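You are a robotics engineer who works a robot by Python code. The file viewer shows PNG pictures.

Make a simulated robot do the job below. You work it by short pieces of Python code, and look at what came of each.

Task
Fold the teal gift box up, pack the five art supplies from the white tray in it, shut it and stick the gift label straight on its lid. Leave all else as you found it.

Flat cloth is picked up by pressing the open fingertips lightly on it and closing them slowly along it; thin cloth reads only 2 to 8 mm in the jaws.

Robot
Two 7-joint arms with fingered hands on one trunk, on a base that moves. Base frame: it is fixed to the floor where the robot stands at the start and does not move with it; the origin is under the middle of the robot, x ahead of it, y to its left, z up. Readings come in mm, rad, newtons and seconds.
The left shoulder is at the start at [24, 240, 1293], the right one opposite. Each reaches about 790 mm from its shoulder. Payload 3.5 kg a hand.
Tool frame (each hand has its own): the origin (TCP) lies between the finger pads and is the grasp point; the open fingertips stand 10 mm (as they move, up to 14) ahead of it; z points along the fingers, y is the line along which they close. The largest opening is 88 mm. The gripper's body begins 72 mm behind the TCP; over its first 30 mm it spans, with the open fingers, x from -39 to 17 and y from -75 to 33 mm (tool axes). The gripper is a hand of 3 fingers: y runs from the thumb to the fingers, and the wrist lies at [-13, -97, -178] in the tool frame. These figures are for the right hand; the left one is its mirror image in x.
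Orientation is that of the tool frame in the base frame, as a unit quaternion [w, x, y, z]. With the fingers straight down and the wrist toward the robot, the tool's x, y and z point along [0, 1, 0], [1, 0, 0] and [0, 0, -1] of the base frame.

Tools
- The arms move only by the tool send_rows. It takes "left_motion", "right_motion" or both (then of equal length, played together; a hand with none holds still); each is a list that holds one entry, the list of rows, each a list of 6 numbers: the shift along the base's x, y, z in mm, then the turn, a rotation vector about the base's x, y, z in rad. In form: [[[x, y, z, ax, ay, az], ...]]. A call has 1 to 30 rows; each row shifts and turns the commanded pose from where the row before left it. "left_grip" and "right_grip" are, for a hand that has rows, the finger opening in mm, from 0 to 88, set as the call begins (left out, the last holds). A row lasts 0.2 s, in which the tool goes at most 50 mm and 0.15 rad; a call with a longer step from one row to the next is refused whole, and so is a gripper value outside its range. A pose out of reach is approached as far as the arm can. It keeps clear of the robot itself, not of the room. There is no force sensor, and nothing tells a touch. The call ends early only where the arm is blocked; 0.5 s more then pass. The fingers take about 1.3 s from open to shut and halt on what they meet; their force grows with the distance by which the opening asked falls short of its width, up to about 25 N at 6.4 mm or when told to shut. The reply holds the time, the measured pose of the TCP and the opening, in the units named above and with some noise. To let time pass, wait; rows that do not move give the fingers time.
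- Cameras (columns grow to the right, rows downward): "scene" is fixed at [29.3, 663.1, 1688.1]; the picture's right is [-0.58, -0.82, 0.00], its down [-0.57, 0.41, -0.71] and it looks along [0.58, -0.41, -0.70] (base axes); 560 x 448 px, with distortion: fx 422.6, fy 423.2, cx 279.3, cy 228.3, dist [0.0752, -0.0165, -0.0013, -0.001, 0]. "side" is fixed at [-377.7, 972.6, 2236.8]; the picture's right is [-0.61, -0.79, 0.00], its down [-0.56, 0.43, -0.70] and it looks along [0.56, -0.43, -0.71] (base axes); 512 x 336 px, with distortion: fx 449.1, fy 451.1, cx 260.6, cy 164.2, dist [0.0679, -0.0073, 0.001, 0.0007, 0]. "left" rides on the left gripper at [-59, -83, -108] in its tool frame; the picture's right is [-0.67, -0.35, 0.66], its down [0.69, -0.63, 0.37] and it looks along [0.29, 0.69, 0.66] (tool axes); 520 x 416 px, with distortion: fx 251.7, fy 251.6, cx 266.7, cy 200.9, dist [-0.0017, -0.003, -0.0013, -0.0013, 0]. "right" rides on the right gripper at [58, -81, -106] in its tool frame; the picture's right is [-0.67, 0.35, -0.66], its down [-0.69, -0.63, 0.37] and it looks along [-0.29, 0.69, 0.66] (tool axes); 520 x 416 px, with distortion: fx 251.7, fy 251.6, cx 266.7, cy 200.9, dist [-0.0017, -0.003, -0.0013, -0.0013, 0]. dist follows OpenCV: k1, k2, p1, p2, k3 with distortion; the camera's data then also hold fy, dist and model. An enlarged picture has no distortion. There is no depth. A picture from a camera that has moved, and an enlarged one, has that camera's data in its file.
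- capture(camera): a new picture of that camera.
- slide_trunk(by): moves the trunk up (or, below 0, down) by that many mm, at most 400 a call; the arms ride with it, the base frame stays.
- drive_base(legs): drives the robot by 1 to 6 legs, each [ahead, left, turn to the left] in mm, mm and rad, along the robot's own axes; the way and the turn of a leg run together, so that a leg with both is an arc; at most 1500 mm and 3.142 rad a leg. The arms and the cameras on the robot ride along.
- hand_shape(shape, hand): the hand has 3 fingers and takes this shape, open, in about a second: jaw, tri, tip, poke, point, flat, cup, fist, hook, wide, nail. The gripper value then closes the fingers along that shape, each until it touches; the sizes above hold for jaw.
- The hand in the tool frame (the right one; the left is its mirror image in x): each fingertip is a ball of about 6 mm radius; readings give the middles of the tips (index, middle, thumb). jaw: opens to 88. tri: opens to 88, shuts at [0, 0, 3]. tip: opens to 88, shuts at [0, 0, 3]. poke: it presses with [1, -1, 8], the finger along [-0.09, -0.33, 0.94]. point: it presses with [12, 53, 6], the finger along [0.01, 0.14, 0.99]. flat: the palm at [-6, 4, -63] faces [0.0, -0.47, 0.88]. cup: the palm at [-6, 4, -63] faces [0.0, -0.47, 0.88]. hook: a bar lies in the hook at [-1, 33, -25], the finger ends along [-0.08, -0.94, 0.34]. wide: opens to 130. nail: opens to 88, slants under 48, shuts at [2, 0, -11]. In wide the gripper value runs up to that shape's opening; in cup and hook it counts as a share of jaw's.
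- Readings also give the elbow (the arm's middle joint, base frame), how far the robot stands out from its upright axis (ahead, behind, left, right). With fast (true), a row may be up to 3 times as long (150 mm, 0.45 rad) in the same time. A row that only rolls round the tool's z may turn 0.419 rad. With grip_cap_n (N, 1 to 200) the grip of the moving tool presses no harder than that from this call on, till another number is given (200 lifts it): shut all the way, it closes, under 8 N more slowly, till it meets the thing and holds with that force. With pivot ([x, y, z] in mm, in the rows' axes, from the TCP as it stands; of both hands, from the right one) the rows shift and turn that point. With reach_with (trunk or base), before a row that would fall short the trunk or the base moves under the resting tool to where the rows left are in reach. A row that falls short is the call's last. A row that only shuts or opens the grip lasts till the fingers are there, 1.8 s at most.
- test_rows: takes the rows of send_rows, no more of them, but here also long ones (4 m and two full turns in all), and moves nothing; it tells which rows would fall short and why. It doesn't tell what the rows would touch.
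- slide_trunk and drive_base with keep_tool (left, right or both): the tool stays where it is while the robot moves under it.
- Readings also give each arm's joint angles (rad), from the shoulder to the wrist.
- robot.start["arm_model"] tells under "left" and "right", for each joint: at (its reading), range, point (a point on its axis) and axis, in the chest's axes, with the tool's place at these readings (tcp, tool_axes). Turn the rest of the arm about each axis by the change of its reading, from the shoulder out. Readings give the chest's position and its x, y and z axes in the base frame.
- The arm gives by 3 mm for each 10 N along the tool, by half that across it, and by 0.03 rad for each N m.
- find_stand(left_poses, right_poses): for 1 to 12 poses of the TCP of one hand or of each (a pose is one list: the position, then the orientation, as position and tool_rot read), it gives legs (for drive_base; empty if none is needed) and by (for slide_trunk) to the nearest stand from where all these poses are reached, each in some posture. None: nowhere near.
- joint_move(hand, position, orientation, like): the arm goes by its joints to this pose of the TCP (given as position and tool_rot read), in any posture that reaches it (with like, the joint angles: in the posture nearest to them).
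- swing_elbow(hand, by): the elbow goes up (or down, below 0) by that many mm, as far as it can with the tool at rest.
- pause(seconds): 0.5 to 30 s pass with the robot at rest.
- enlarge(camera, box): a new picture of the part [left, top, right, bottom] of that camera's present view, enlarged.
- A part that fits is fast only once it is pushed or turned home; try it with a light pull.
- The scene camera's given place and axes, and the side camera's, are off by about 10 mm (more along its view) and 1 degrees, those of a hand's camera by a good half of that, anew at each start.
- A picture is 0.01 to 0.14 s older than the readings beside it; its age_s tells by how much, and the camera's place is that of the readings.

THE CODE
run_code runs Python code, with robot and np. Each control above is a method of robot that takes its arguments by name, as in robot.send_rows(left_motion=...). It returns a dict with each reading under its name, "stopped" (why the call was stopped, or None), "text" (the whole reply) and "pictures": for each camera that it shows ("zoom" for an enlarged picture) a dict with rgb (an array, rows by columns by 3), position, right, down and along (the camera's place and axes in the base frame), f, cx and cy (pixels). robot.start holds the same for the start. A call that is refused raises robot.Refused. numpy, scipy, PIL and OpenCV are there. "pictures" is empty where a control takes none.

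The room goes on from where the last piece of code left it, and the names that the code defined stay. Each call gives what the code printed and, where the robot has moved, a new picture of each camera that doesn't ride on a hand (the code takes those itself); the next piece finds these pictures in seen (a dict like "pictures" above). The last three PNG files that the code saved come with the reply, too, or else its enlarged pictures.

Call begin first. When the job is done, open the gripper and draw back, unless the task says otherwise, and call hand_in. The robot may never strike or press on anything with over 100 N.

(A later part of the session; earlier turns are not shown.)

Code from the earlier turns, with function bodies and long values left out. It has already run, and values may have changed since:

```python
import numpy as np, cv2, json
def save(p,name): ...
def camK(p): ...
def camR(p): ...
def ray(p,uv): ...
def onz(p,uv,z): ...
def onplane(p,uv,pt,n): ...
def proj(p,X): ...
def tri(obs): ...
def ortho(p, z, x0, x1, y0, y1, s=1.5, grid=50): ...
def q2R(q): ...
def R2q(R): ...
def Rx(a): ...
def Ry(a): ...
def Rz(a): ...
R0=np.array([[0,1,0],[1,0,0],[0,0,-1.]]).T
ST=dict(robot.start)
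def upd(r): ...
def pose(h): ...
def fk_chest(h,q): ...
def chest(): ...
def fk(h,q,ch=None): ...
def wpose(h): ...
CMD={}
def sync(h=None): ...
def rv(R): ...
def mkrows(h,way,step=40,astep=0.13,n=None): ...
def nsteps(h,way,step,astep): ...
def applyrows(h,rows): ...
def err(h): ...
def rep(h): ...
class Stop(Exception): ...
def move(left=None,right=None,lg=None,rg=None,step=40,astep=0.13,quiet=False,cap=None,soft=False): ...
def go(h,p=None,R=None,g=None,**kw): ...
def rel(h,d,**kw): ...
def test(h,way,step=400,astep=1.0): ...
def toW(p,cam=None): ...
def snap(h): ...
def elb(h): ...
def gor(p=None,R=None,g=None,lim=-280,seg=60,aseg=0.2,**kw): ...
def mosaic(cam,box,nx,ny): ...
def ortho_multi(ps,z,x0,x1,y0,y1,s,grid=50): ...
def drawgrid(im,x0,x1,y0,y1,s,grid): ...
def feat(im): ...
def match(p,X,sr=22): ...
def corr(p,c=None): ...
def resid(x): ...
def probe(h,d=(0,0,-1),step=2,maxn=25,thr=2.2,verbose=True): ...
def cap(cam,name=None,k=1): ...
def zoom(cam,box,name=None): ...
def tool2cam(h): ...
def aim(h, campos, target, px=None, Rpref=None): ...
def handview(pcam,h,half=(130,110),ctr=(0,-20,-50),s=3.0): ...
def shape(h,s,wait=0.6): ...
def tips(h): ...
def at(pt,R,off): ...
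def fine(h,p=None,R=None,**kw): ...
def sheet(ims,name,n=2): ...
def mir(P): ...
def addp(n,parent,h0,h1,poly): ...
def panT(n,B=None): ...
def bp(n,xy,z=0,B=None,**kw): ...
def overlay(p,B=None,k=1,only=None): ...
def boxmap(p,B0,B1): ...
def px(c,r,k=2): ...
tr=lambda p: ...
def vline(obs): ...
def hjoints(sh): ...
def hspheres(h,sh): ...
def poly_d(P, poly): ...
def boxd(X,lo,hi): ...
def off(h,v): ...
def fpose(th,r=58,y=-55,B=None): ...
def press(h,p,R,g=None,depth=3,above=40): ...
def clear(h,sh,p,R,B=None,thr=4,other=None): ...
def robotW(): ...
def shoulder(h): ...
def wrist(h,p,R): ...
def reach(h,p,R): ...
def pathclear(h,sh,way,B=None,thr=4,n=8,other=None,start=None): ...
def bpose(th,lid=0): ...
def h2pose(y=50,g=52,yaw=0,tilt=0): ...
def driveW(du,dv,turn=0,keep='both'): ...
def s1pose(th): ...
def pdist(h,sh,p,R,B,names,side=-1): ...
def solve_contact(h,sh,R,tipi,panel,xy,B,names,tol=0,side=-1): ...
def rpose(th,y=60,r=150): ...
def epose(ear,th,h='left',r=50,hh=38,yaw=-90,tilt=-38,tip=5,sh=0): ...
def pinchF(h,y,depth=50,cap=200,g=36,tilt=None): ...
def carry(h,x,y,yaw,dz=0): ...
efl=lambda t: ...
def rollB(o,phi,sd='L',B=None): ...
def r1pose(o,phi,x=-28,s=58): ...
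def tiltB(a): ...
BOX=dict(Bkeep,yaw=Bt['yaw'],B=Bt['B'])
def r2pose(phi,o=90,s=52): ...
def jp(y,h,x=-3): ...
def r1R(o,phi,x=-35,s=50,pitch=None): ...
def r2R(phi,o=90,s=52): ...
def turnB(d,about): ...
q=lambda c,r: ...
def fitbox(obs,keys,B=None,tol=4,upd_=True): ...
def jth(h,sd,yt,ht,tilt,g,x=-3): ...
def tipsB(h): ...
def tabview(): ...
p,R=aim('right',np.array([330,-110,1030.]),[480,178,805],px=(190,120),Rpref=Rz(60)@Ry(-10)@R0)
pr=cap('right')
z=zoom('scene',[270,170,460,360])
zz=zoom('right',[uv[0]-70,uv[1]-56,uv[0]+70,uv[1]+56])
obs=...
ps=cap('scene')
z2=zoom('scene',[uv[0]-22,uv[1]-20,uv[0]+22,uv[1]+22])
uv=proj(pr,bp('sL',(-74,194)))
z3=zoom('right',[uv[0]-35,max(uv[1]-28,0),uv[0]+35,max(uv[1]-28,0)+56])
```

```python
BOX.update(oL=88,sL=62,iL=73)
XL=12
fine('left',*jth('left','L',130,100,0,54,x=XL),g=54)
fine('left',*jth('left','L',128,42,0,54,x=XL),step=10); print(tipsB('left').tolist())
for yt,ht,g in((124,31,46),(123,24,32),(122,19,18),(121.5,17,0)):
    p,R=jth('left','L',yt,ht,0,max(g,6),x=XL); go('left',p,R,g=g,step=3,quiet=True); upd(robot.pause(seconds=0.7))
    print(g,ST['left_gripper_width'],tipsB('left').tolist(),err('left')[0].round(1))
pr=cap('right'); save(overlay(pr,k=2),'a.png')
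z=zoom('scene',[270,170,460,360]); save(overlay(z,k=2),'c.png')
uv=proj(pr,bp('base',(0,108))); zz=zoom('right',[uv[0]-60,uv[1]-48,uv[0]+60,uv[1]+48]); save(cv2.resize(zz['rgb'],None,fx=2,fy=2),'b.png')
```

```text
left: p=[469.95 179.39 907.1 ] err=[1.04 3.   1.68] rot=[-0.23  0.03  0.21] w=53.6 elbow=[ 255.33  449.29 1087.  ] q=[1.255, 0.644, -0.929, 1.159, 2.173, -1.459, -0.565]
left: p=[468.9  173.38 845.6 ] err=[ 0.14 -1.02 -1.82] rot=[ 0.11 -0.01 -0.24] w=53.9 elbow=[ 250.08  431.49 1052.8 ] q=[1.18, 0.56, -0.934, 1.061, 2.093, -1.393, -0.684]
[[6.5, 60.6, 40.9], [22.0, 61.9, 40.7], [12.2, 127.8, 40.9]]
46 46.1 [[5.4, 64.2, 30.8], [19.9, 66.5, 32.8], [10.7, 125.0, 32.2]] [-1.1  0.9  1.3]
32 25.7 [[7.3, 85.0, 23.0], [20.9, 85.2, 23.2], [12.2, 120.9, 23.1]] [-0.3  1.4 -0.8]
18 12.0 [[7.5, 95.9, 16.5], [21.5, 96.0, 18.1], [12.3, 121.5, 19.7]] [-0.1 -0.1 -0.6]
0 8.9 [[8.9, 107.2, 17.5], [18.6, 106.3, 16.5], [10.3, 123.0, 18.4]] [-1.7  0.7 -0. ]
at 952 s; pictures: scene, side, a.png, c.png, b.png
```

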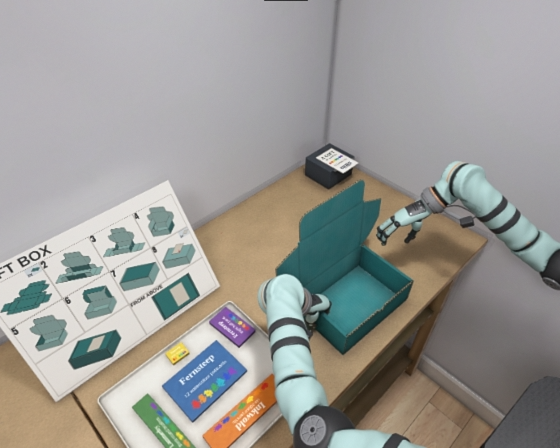

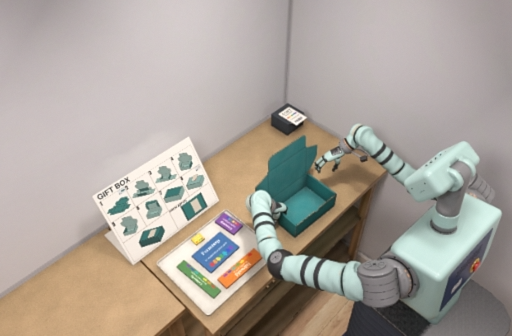

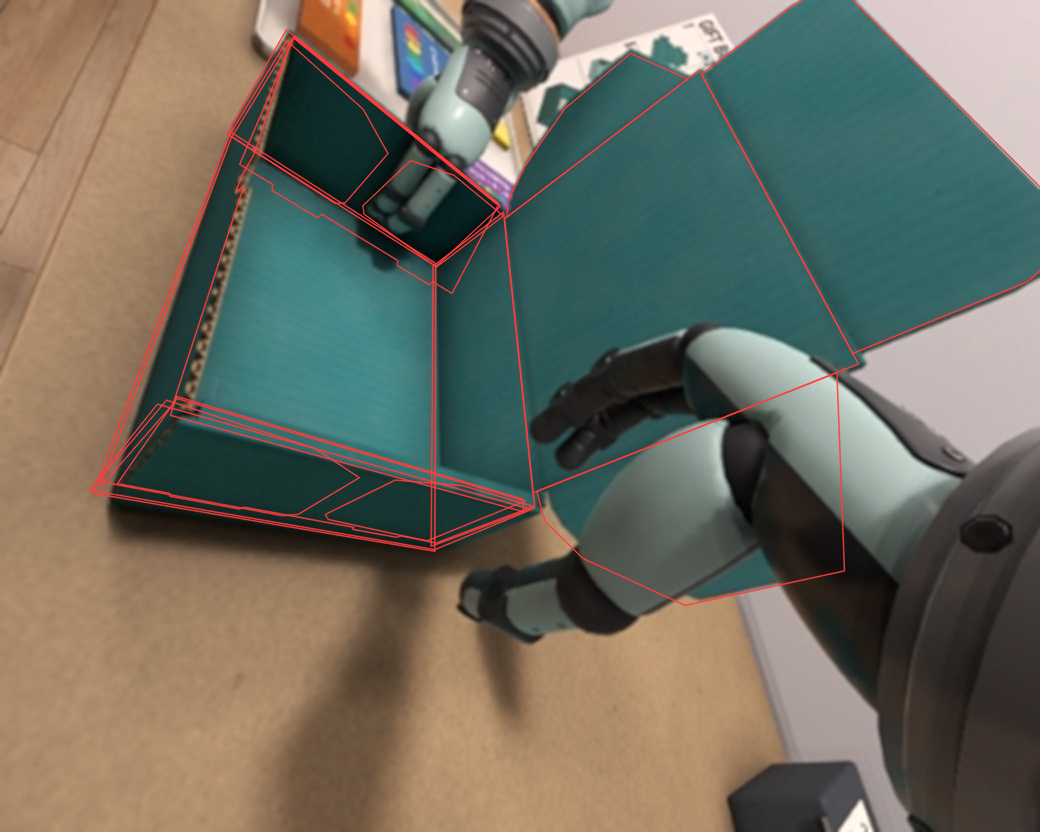

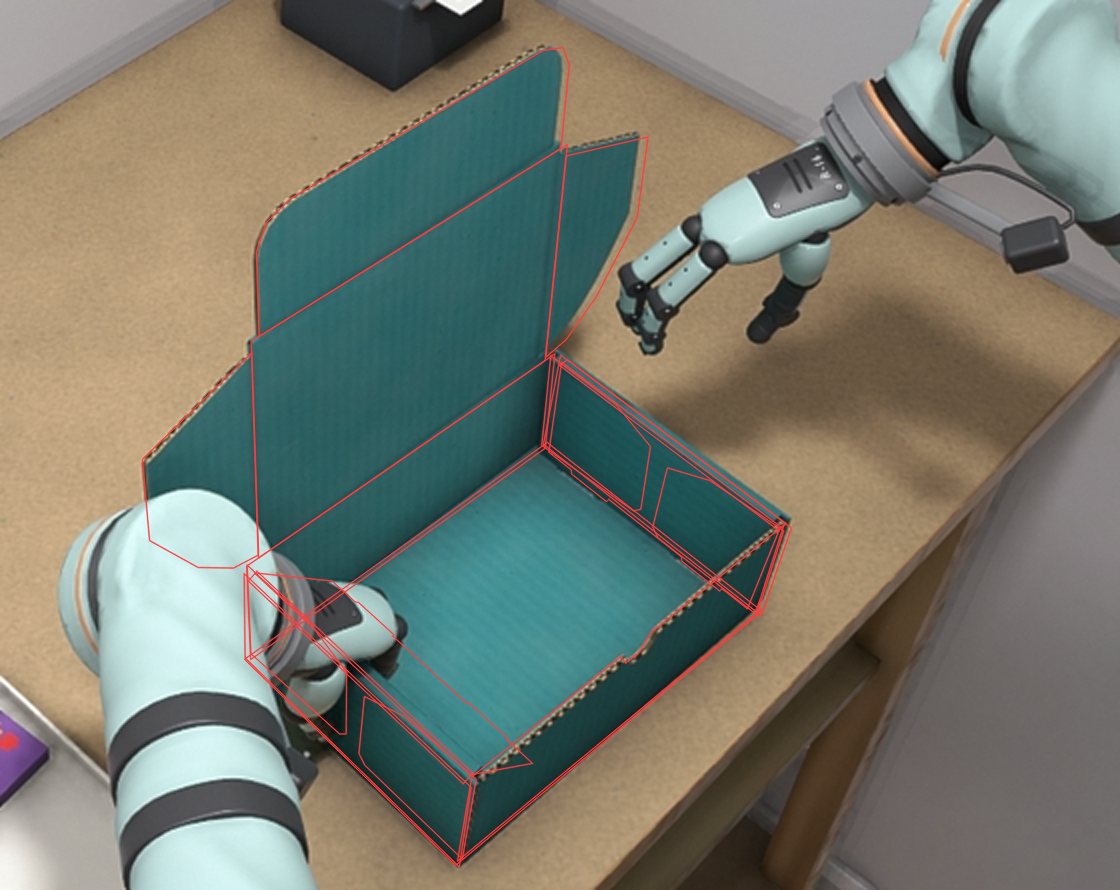

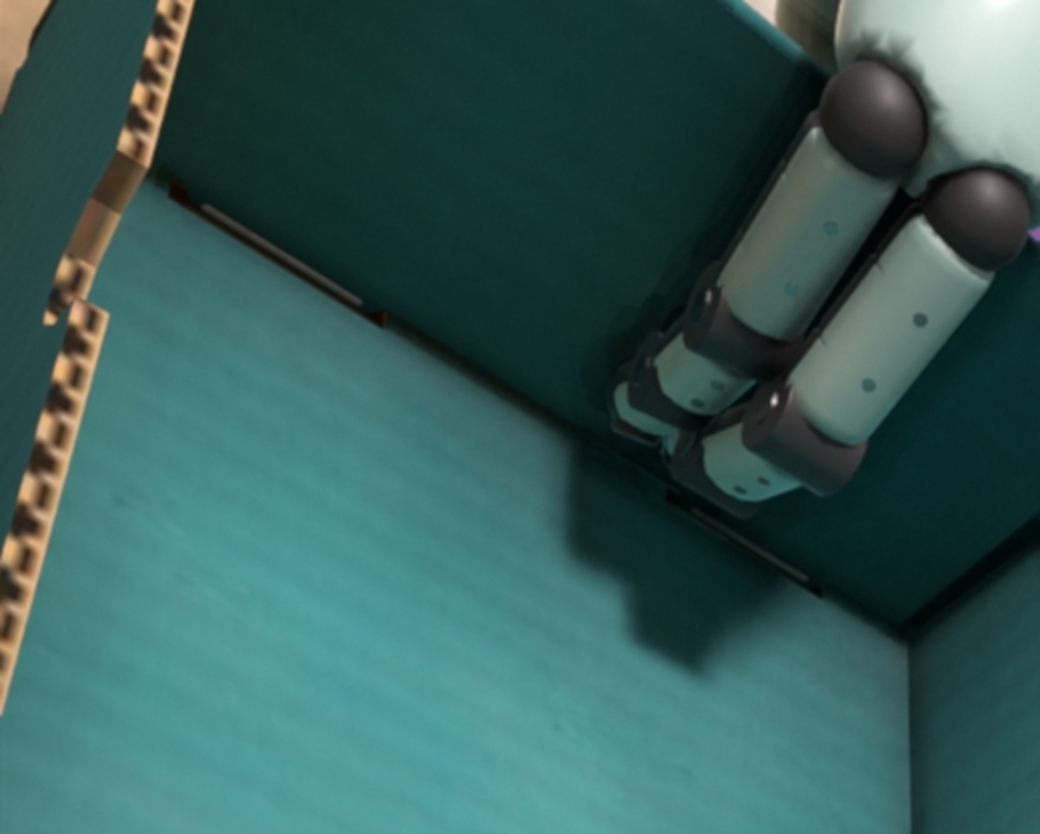

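```python
BOX.update(oL=90,sL=70,iL=110)
Rj=Rz(BOX['yaw']+80)@R0
J=hjoints(8); fm=(J[5]+J[8])/2
pt=at(bp('base',(-46,110.5))+[0,0,75+7],Rj,fm)
way=[(np.array([410,40,930.]),Rz(70)@Ry(-5)@R0),(pt+[0,0,25],Rj),(pt+[0,0,10],Rj)]
print(pt,reach('right',pt,Rj),pathclear('right',8,way,thr=12,other=(2,*CMD['left'])),test('right',way)[:100])
gor(*way[0],g=8); gor(*way[1]); fine('right',*way[2]); print(tipsB('right').tolist())
pr=cap('right'); save(overlay(pr,k=2),'a.png')
z=zoom('scene',[295,280,385,360]); save(overlay(z,k=2),'c.png')
```

```text
[408.04 186.88 887.1 ] 501 {'ixTip-sL': 8.8, 'mdTip-sL': 9.0, 'ixTip-iL': 10.2, 'mdTip-iL': 10.4} every row is in reach
right fingertips at the last pose, as now bent (base frame): [[371.0, 281.0, 8
right: p=[410.87  41.64 927.5 ] err=[ 0.87  1.64 -2.5 ] rot=[ 0.29 -0.06  0.08] w=6.9 elbow=[ 158.05 -182.78  957.  ] q=[0.833, 0.356, -0.258, 1.648, 1.653, -1.883, 0.056]
right: p=[410.42 187.71 911.5 ] err=[ 2.38  0.82 -0.6 ] rot=[-0.22  0.05  0.13] w=7.2 elbow=[ 207.38 -106.55 1005.8 ] q=[1.093, 0.187, -0.618, 1.367, 1.51, -1.632, 0.08]
right: p=[407.88 188.31 896.4 ] err=[-0.16  1.43 -0.7 ] rot=[ 0.   -0.    0.13] w=7.2 elbow=[ 203.15 -115.4  1004.6 ] q=[1.093, 0.218, -0.681, 1.358, 1.51, -1.546, 0.052]
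[[-51.4, 112.1, 90.1], [-37.6, 109.6, 90.0], [-49.5, 90.6, 91.2]]
at 959 s; pictures: scene, side, a.png, c.png
```

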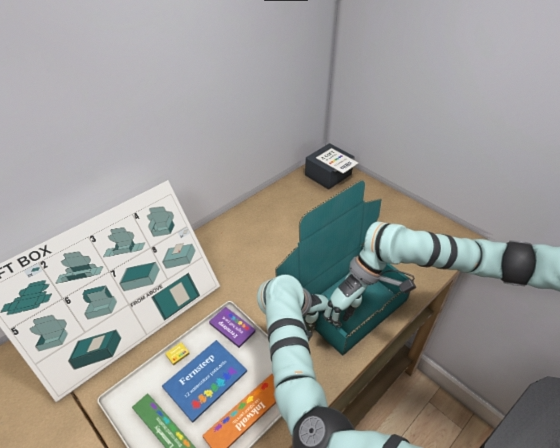

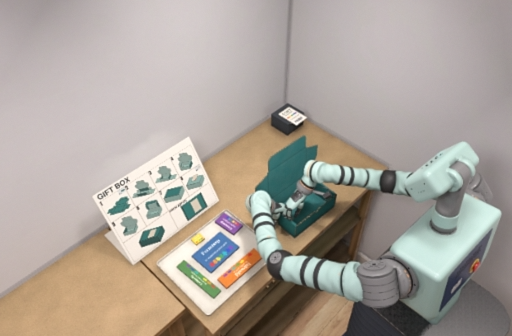

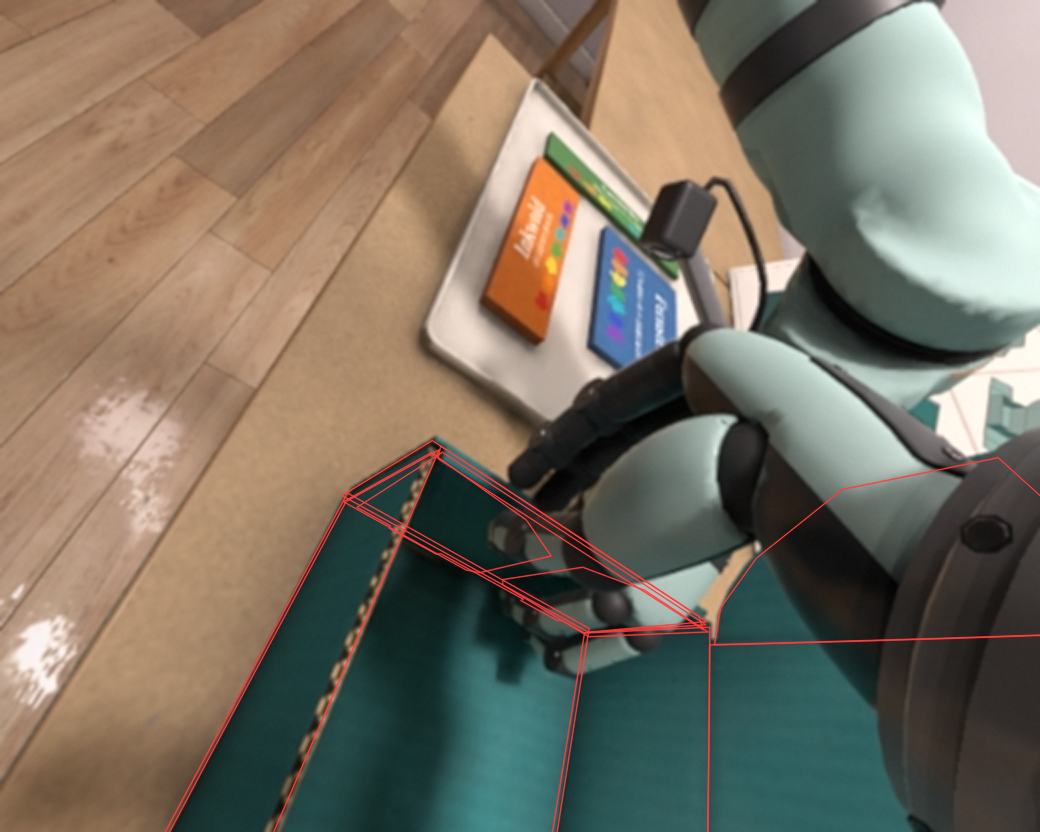

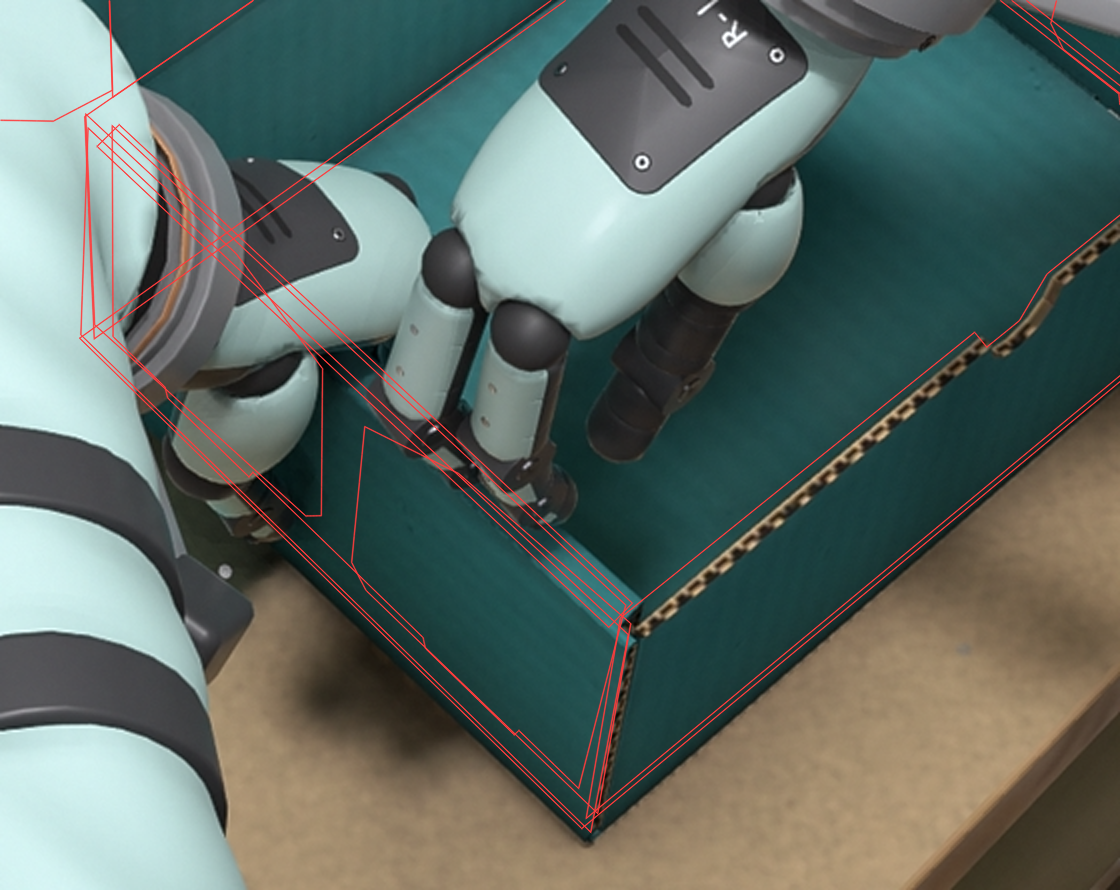

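```python
def tabL(x=-40):
    pr=cap('right'); uv=proj(pr,bp('base',(x,107))); return zoom('right',[uv[0]-40,uv[1]-32,uv[0]+40,uv[1]+32])['rgb']
ims=[tabL()]
rel('right',Rz(BOX['yaw'])@np.array([0,-1.5,0]),quiet=True)
for i in range(9):
    rel('right',[0,0,-2.5],quiet=True); e=err('right')[0]; print(e.round(1),tipsB('right').tolist())
    if e[2]>7: break
ims.append(tabL())
go('left',g=16,quiet=True); upd(robot.pause(seconds=1)); ims.append(tabL()); print(tipsB('right').tolist(),tipsB('left').tolist())
z=zoom('scene',[295,280,385,360]); ims.append(z['rgb'])
sheet(ims,'a.png')
```

```text
[ 0.4 -0.6  1.4] [[-52.4, 111.6, 89.2], [-38.6, 109.1, 89.1], [-50.6, 90.0, 90.3]]
[ 0.2 -2.4  1. ] [[-52.5, 109.8, 86.3], [-38.7, 107.3, 86.2], [-50.7, 88.2, 87.4]]
[ 0.4 -1.   0.4] [[-52.4, 111.2, 83.2], [-38.6, 108.7, 83.1], [-50.5, 89.6, 84.3]]
[ 0.5 -0.9  1.7] [[-52.3, 111.3, 82.0], [-38.6, 108.7, 81.9], [-50.5, 89.7, 83.1]]
[ 0.6 -0.9  3.8] [[-52.6, 110.0, 81.8], [-38.3, 108.2, 81.3], [-50.4, 89.7, 82.7]]
[0.8 0.5 5.1] [[-52.4, 111.4, 80.7], [-37.2, 109.3, 81.7], [-50.3, 91.2, 81.4]]
[0.8 0.8 7.8] [[-52.1, 111.3, 81.8], [-37.8, 110.6, 81.1], [-50.3, 91.5, 81.5]]
[[-52.1, 111.6, 81.3], [-38.0, 108.1, 82.7], [-50.4, 89.8, 82.7]] [[5.4, 100.9, 17.0], [20.5, 100.9, 14.3], [11.2, 130.3, 17.6]]
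at 967 s; pictures: scene, side, a.png
```

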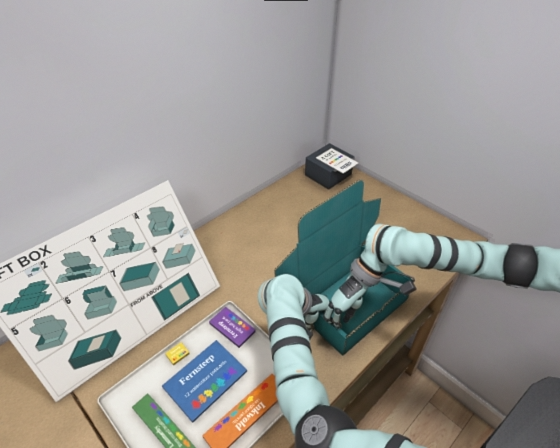

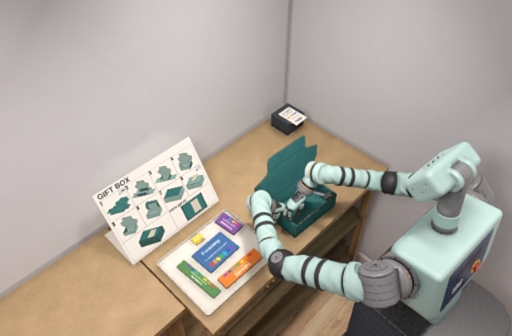

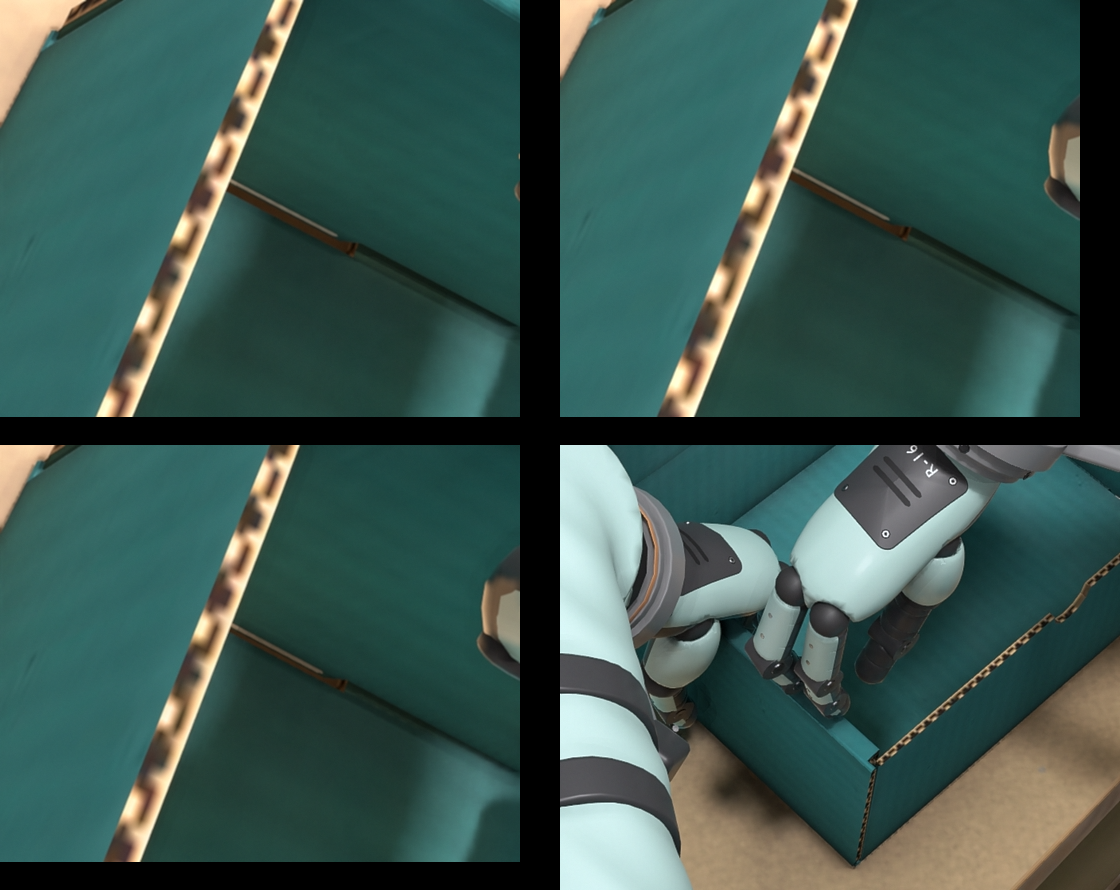

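```python
rel('right',[0,0,30],step=8,quiet=True)
ims=[tabL()]
go('left',g=30,quiet=True); ims.append(tabL())
rel('left',[0,0,90],step=20); ims.append(tabL())
upd(robot.pause(seconds=20)); ims.append(tabL())
upd(robot.pause(seconds=20)); ims.append(tabL())
upd(robot.pause(seconds=20)); ims.append(tabL())
sheet(ims,'a.png',n=3)
```

```text
left: p=[468.23 196.67 913.6 ] err=[-1.7  1.8  1.6] rot=[ 0.1  -0.13 -0.13] w=29.6 elbow=[ 253.25  464.91 1086.7 ] q=[1.248, 0.689, -0.922, 1.197, 2.196, -1.484, -0.562]
at 1031 s; pictures: scene, side, a.png
```

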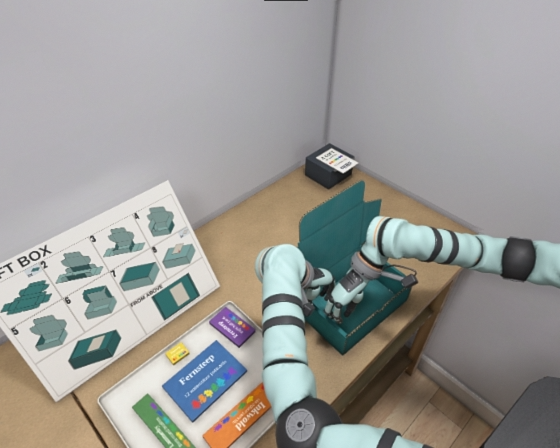

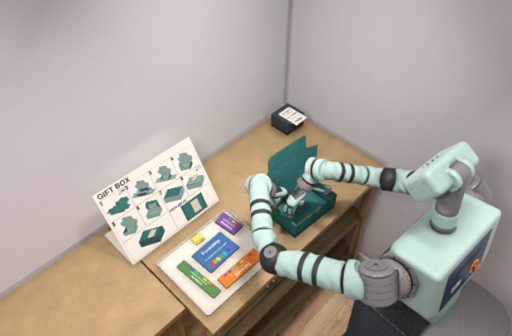

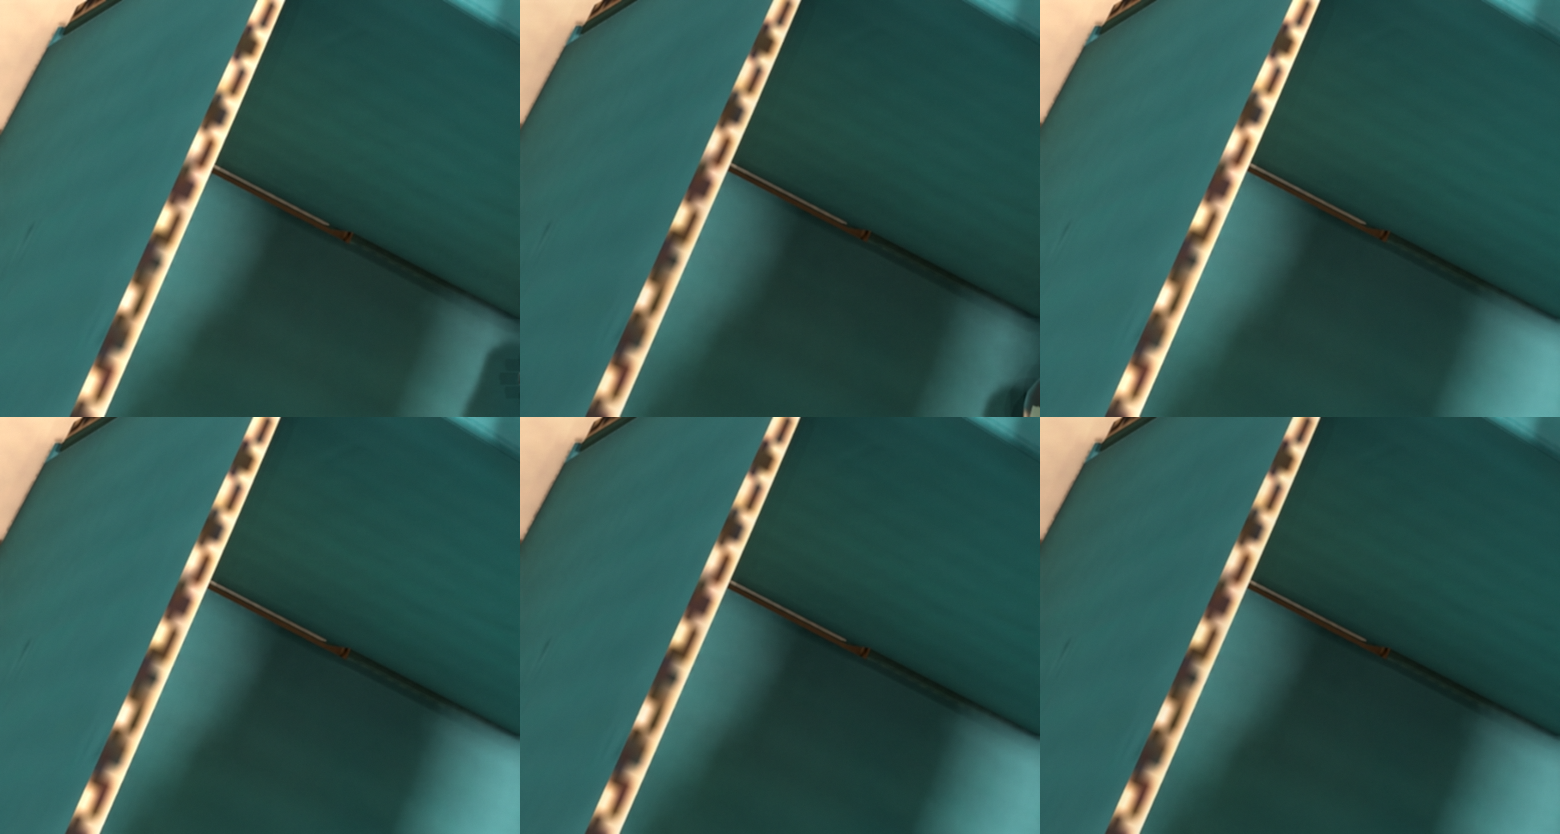

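```python
BOX.update(oL=90,sL=90,iL=90)
p,R=aim('right',np.array([330,-110,1030.]),[480,178,805],px=(190,120),Rpref=Rz(60)@Ry(-10)@R0)
gor([420,60,940],Rz(70)@Ry(-5)@R0); gor(p,R,g=30)
def tabs(cam,sd,w=45):
    pc=cap(cam); out=[]
    for x in(-40,40):
        uv=proj(pc,bp('base',(x,107 if sd=='L' else -107)))
        c=np.clip(uv,[w,w*.8],[520-w,416-w*.8]); out.append(zoom(cam,[c[0]-w,c[1]-w*.8,c[0]+w,c[1]+w*.8])['rgb'])
    return out
go('left',CMD['left'][0]+[-15,-70,25])
sheet([cv2.resize(i,None,fx=1.6,fy=1.6) for i in tabs('right','L',35)+tabs('left','R',35)],'a.png')
pl=cap('left'); save(overlay(pl,k=2),'b.png')
```

```text
right: p=[421.29  60.74 939.6 ] err=[ 1.29  0.74 -0.4 ] rot=[ 0.27 -0.16 -0.15] w=8.1 elbow=[ 185.34 -218.28 1008.6 ] q=[0.974, 0.539, -0.52, 1.607, 1.71, -1.585, 0.051]
right: p=[452.89 -64.44 930.9 ] err=[ 2.32 -2.23  0.43] rot=[ 0.07 -0.15  0.14] w=29.3 elbow=[ 133.85 -273.61  996.9 ] q=[0.789, 0.695, -0.314, 1.62, 1.651, -1.487, -0.061]
left: p=[452.3  122.96 936.3 ] err=[-2.62 -1.91 -0.7 ] rot=[ 0.23 -0.03 -0.24] w=29.6 elbow=[ 265.6   418.91 1098.3 ] q=[1.337, 0.576, -0.962, 1.211, 2.131, -1.44, -0.417]
at 1037 s; pictures: scene, side, a.png, b.png
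```

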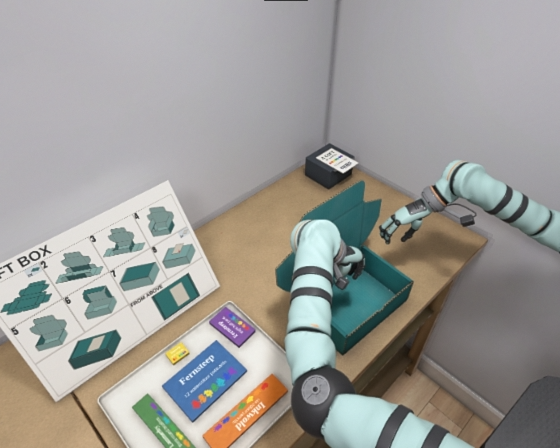

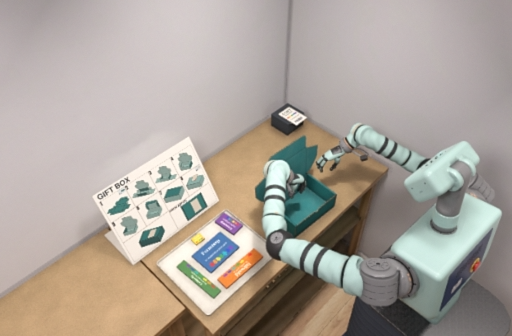

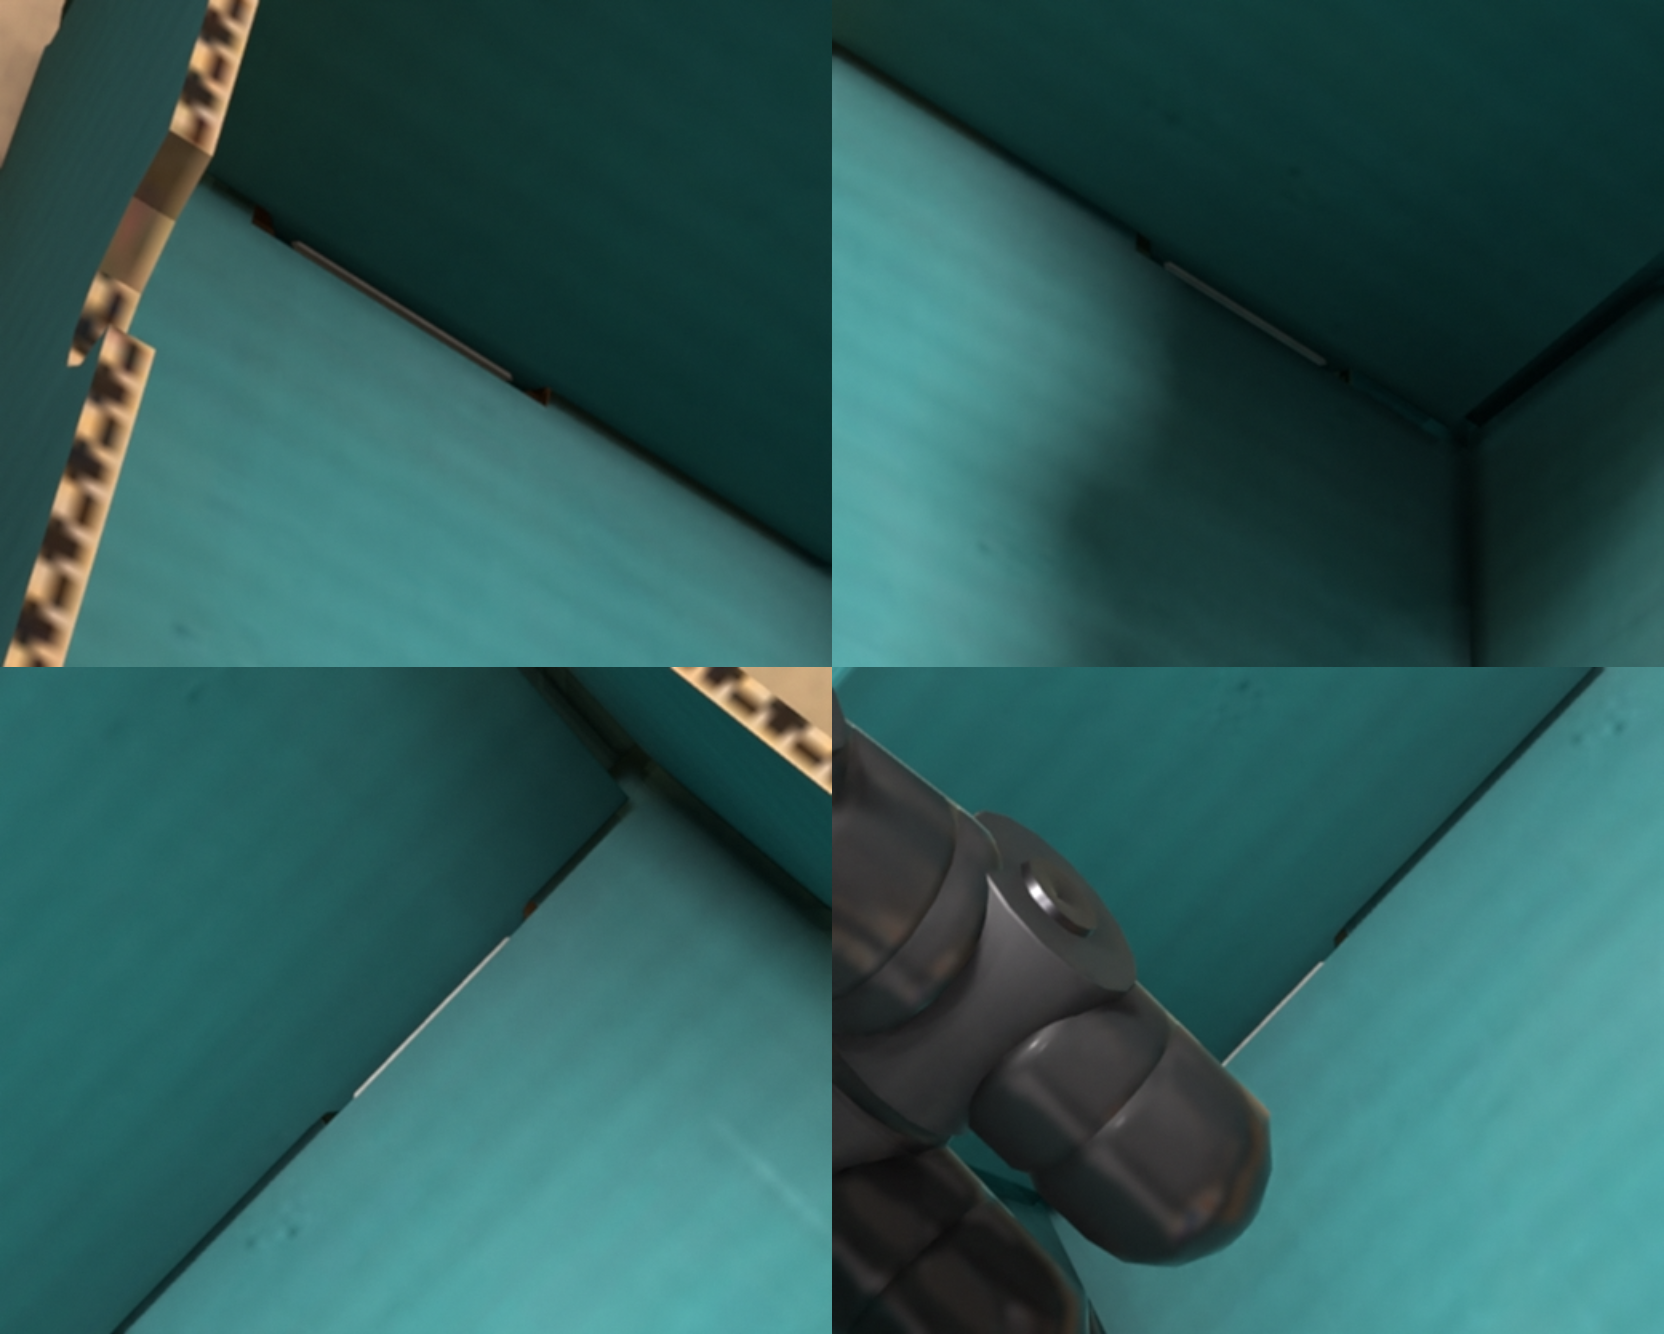

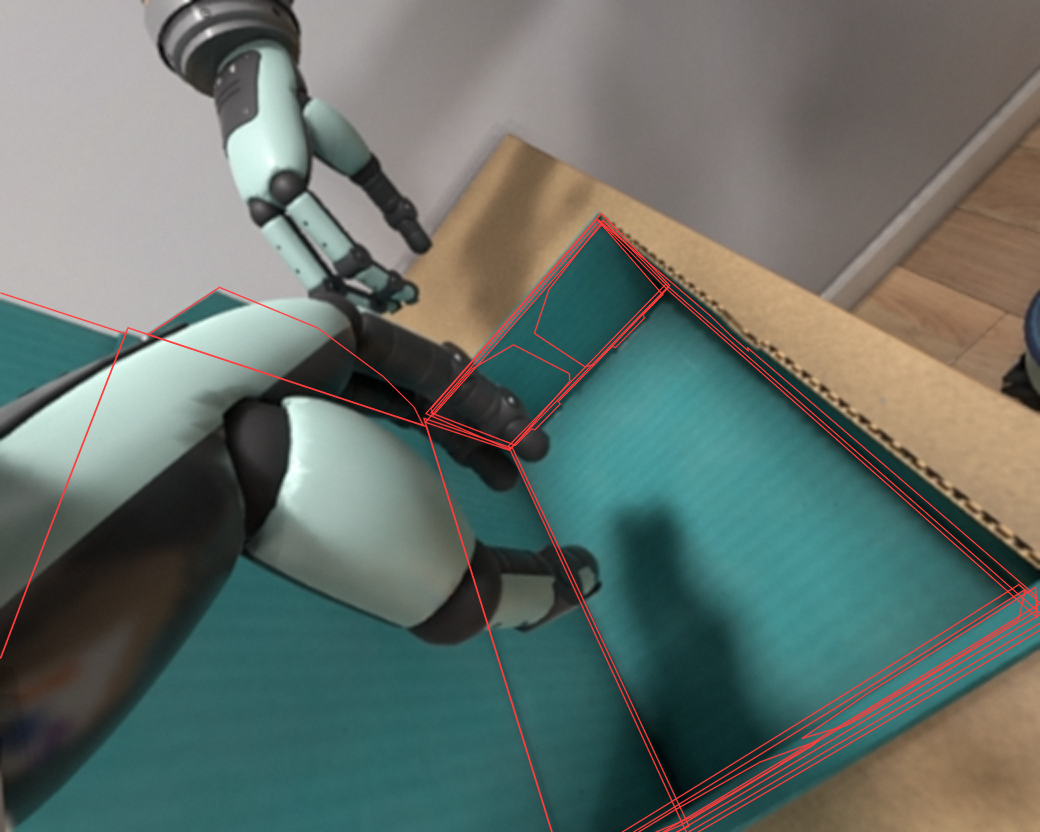

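```python
gor([430,-110,940],Rz(40)@Ry(-8)@R0)
move(left=[(np.array([440,230,960.]),Rz(-70)@R0),(np.array([450,380,960.]),Rz(-30)@R0)],lg=60)
driveW(95,60); rep('left'); rep('right'); print(shoulder('left'),shoulder('right'))
pl=cap('left','a.png',2)
```

```text
elbow out [ 118.81 -290.56  993.4 ]
-> [ 127.92 -207.47  937.2 ]
right: p=[ 432.03 -111.15  939.8 ] err=[ 2.03 -1.15 -0.2 ] rot=[ 0.08 -0.25 -0.09] w=29.4 elbow=[ 117.35 -212.17  932.1 ] q=[0.651, 0.391, 0.126, 1.787, 1.463, -1.958, 0.222]
left: p=[448.8  380.17 960.7 ] err=[-1.2   0.17  0.7 ] rot=[-0.15  0.05  0.22] w=58.4 elbow=[ 142.48  618.32 1154.5 ] q=[1.07, 1.368, -0.935, 1.85, 1.625, -1.045, 0.606]
robot (np.float64(-11.4), np.float64(193.5), np.float64(-3.0)) [510.0, 256.0, 570.0, 460.0]
left: p=[449.93 380.3  961.2 ] err=[0. 0. 0.] rot=[0. 0. 0.] w=58.4 elbow=[ 224.24  689.   1165.5 ] q=[1.045, 1.426, -0.946, 2.271, 1.405, -1.159, 1.084]
right: p=[ 432.52 -110.62  939.7 ] err=[0. 0. 0.] rot=[0. 0. 0.] w=29.4 elbow=[ 128.15 -209.22  914.6 ] q=[0.377, 0.545, 0.271, 2.072, 1.726, -2.026, 0.284]
[  71.53  425.8  1162.39] [  34.93  -50.33 1155.84]
at 1046 s; pictures: scene, side, a.png
```

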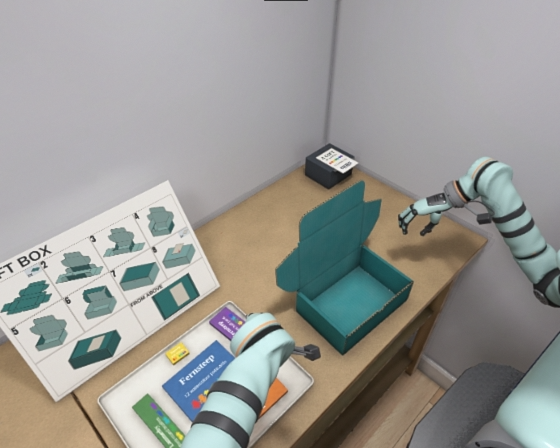

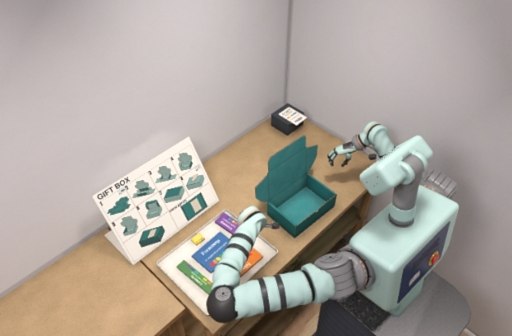

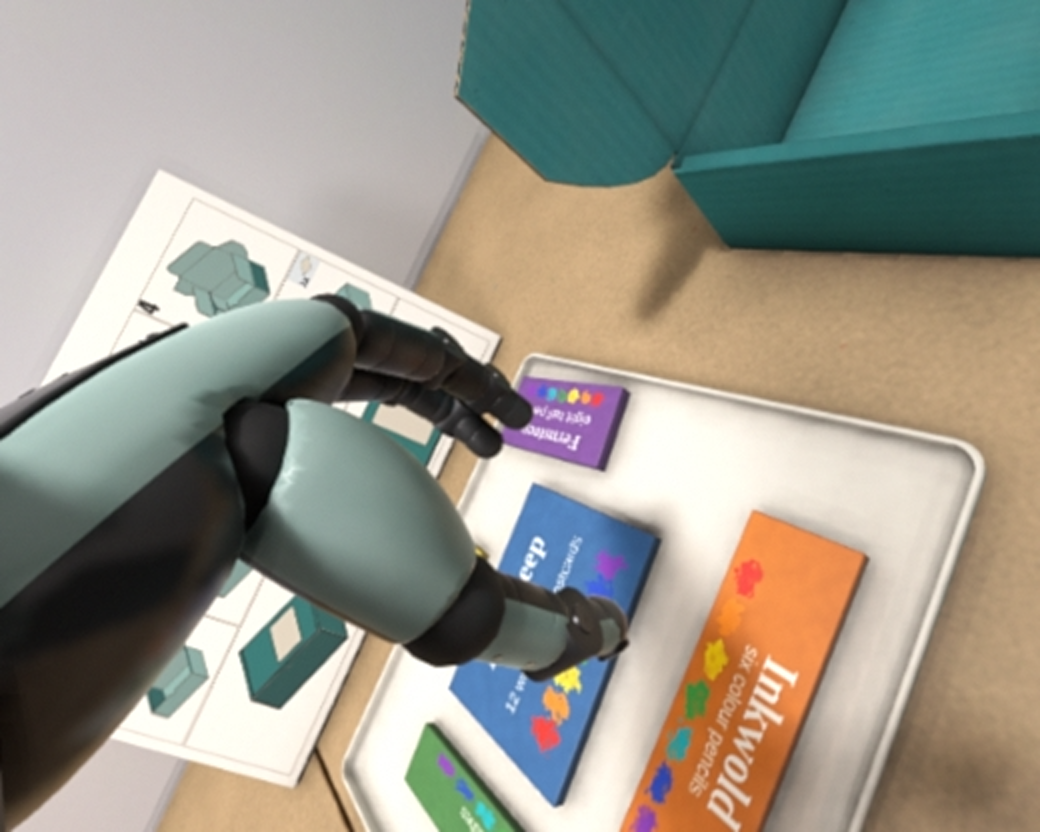

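```python
V={}
V['a']=pl
go('left',[500,610,930],Rz(-10)@Ry(-5)@R0,g=20); upd(robot.pause(seconds=0.5)); V['b']=cap('left')
move(left=[(np.array([450,420,960.]),Rz(-10)@R0),(np.array([420,250,960.]),Rz(0)@R0)]); upd(robot.pause(seconds=0.5)); V['c']=cap('left')
V['s']=zoom('scene',[95,290,320,448]); V['d']=zoom('side',[155,205,285,320])
save(cv2.resize(V['b']['rgb'],None,fx=2.4,fy=2.4,interpolation=cv2.INTER_CUBIC),'a.png'); save(cv2.resize(V['s']['rgb'],None,fx=2.4,fy=2.4,interpolation=cv2.INTER_CUBIC),'b.png'); save(cv2.resize(V['c']['rgb'],None,fx=2.4,fy=2.4,interpolation=cv2.INTER_CUBIC),'c.png')
```

```text
left: p=[500.9  607.52 932.1 ] err=[ 0.9  -2.48  2.1 ] rot=[ 0.23  0.1  -0.21] w=20.0 elbow=[ 137.16  717.07 1210.7 ] q=[0.726, 1.77, -0.935, 1.887, 1.464, -0.55, 0.623]
left: p=[419.12 250.32 957.4 ] err=[-0.88  0.32 -2.6 ] rot=[ 0.34  0.14 -0.24] w=20.4 elbow=[ 344.35  549.8  1134.7 ] q=[1.381, 0.846, -1.211, 2.283, 1.529, -2.105, 2.423]
at 1053 s; pictures: scene, side, a.png, b.png, c.png
```

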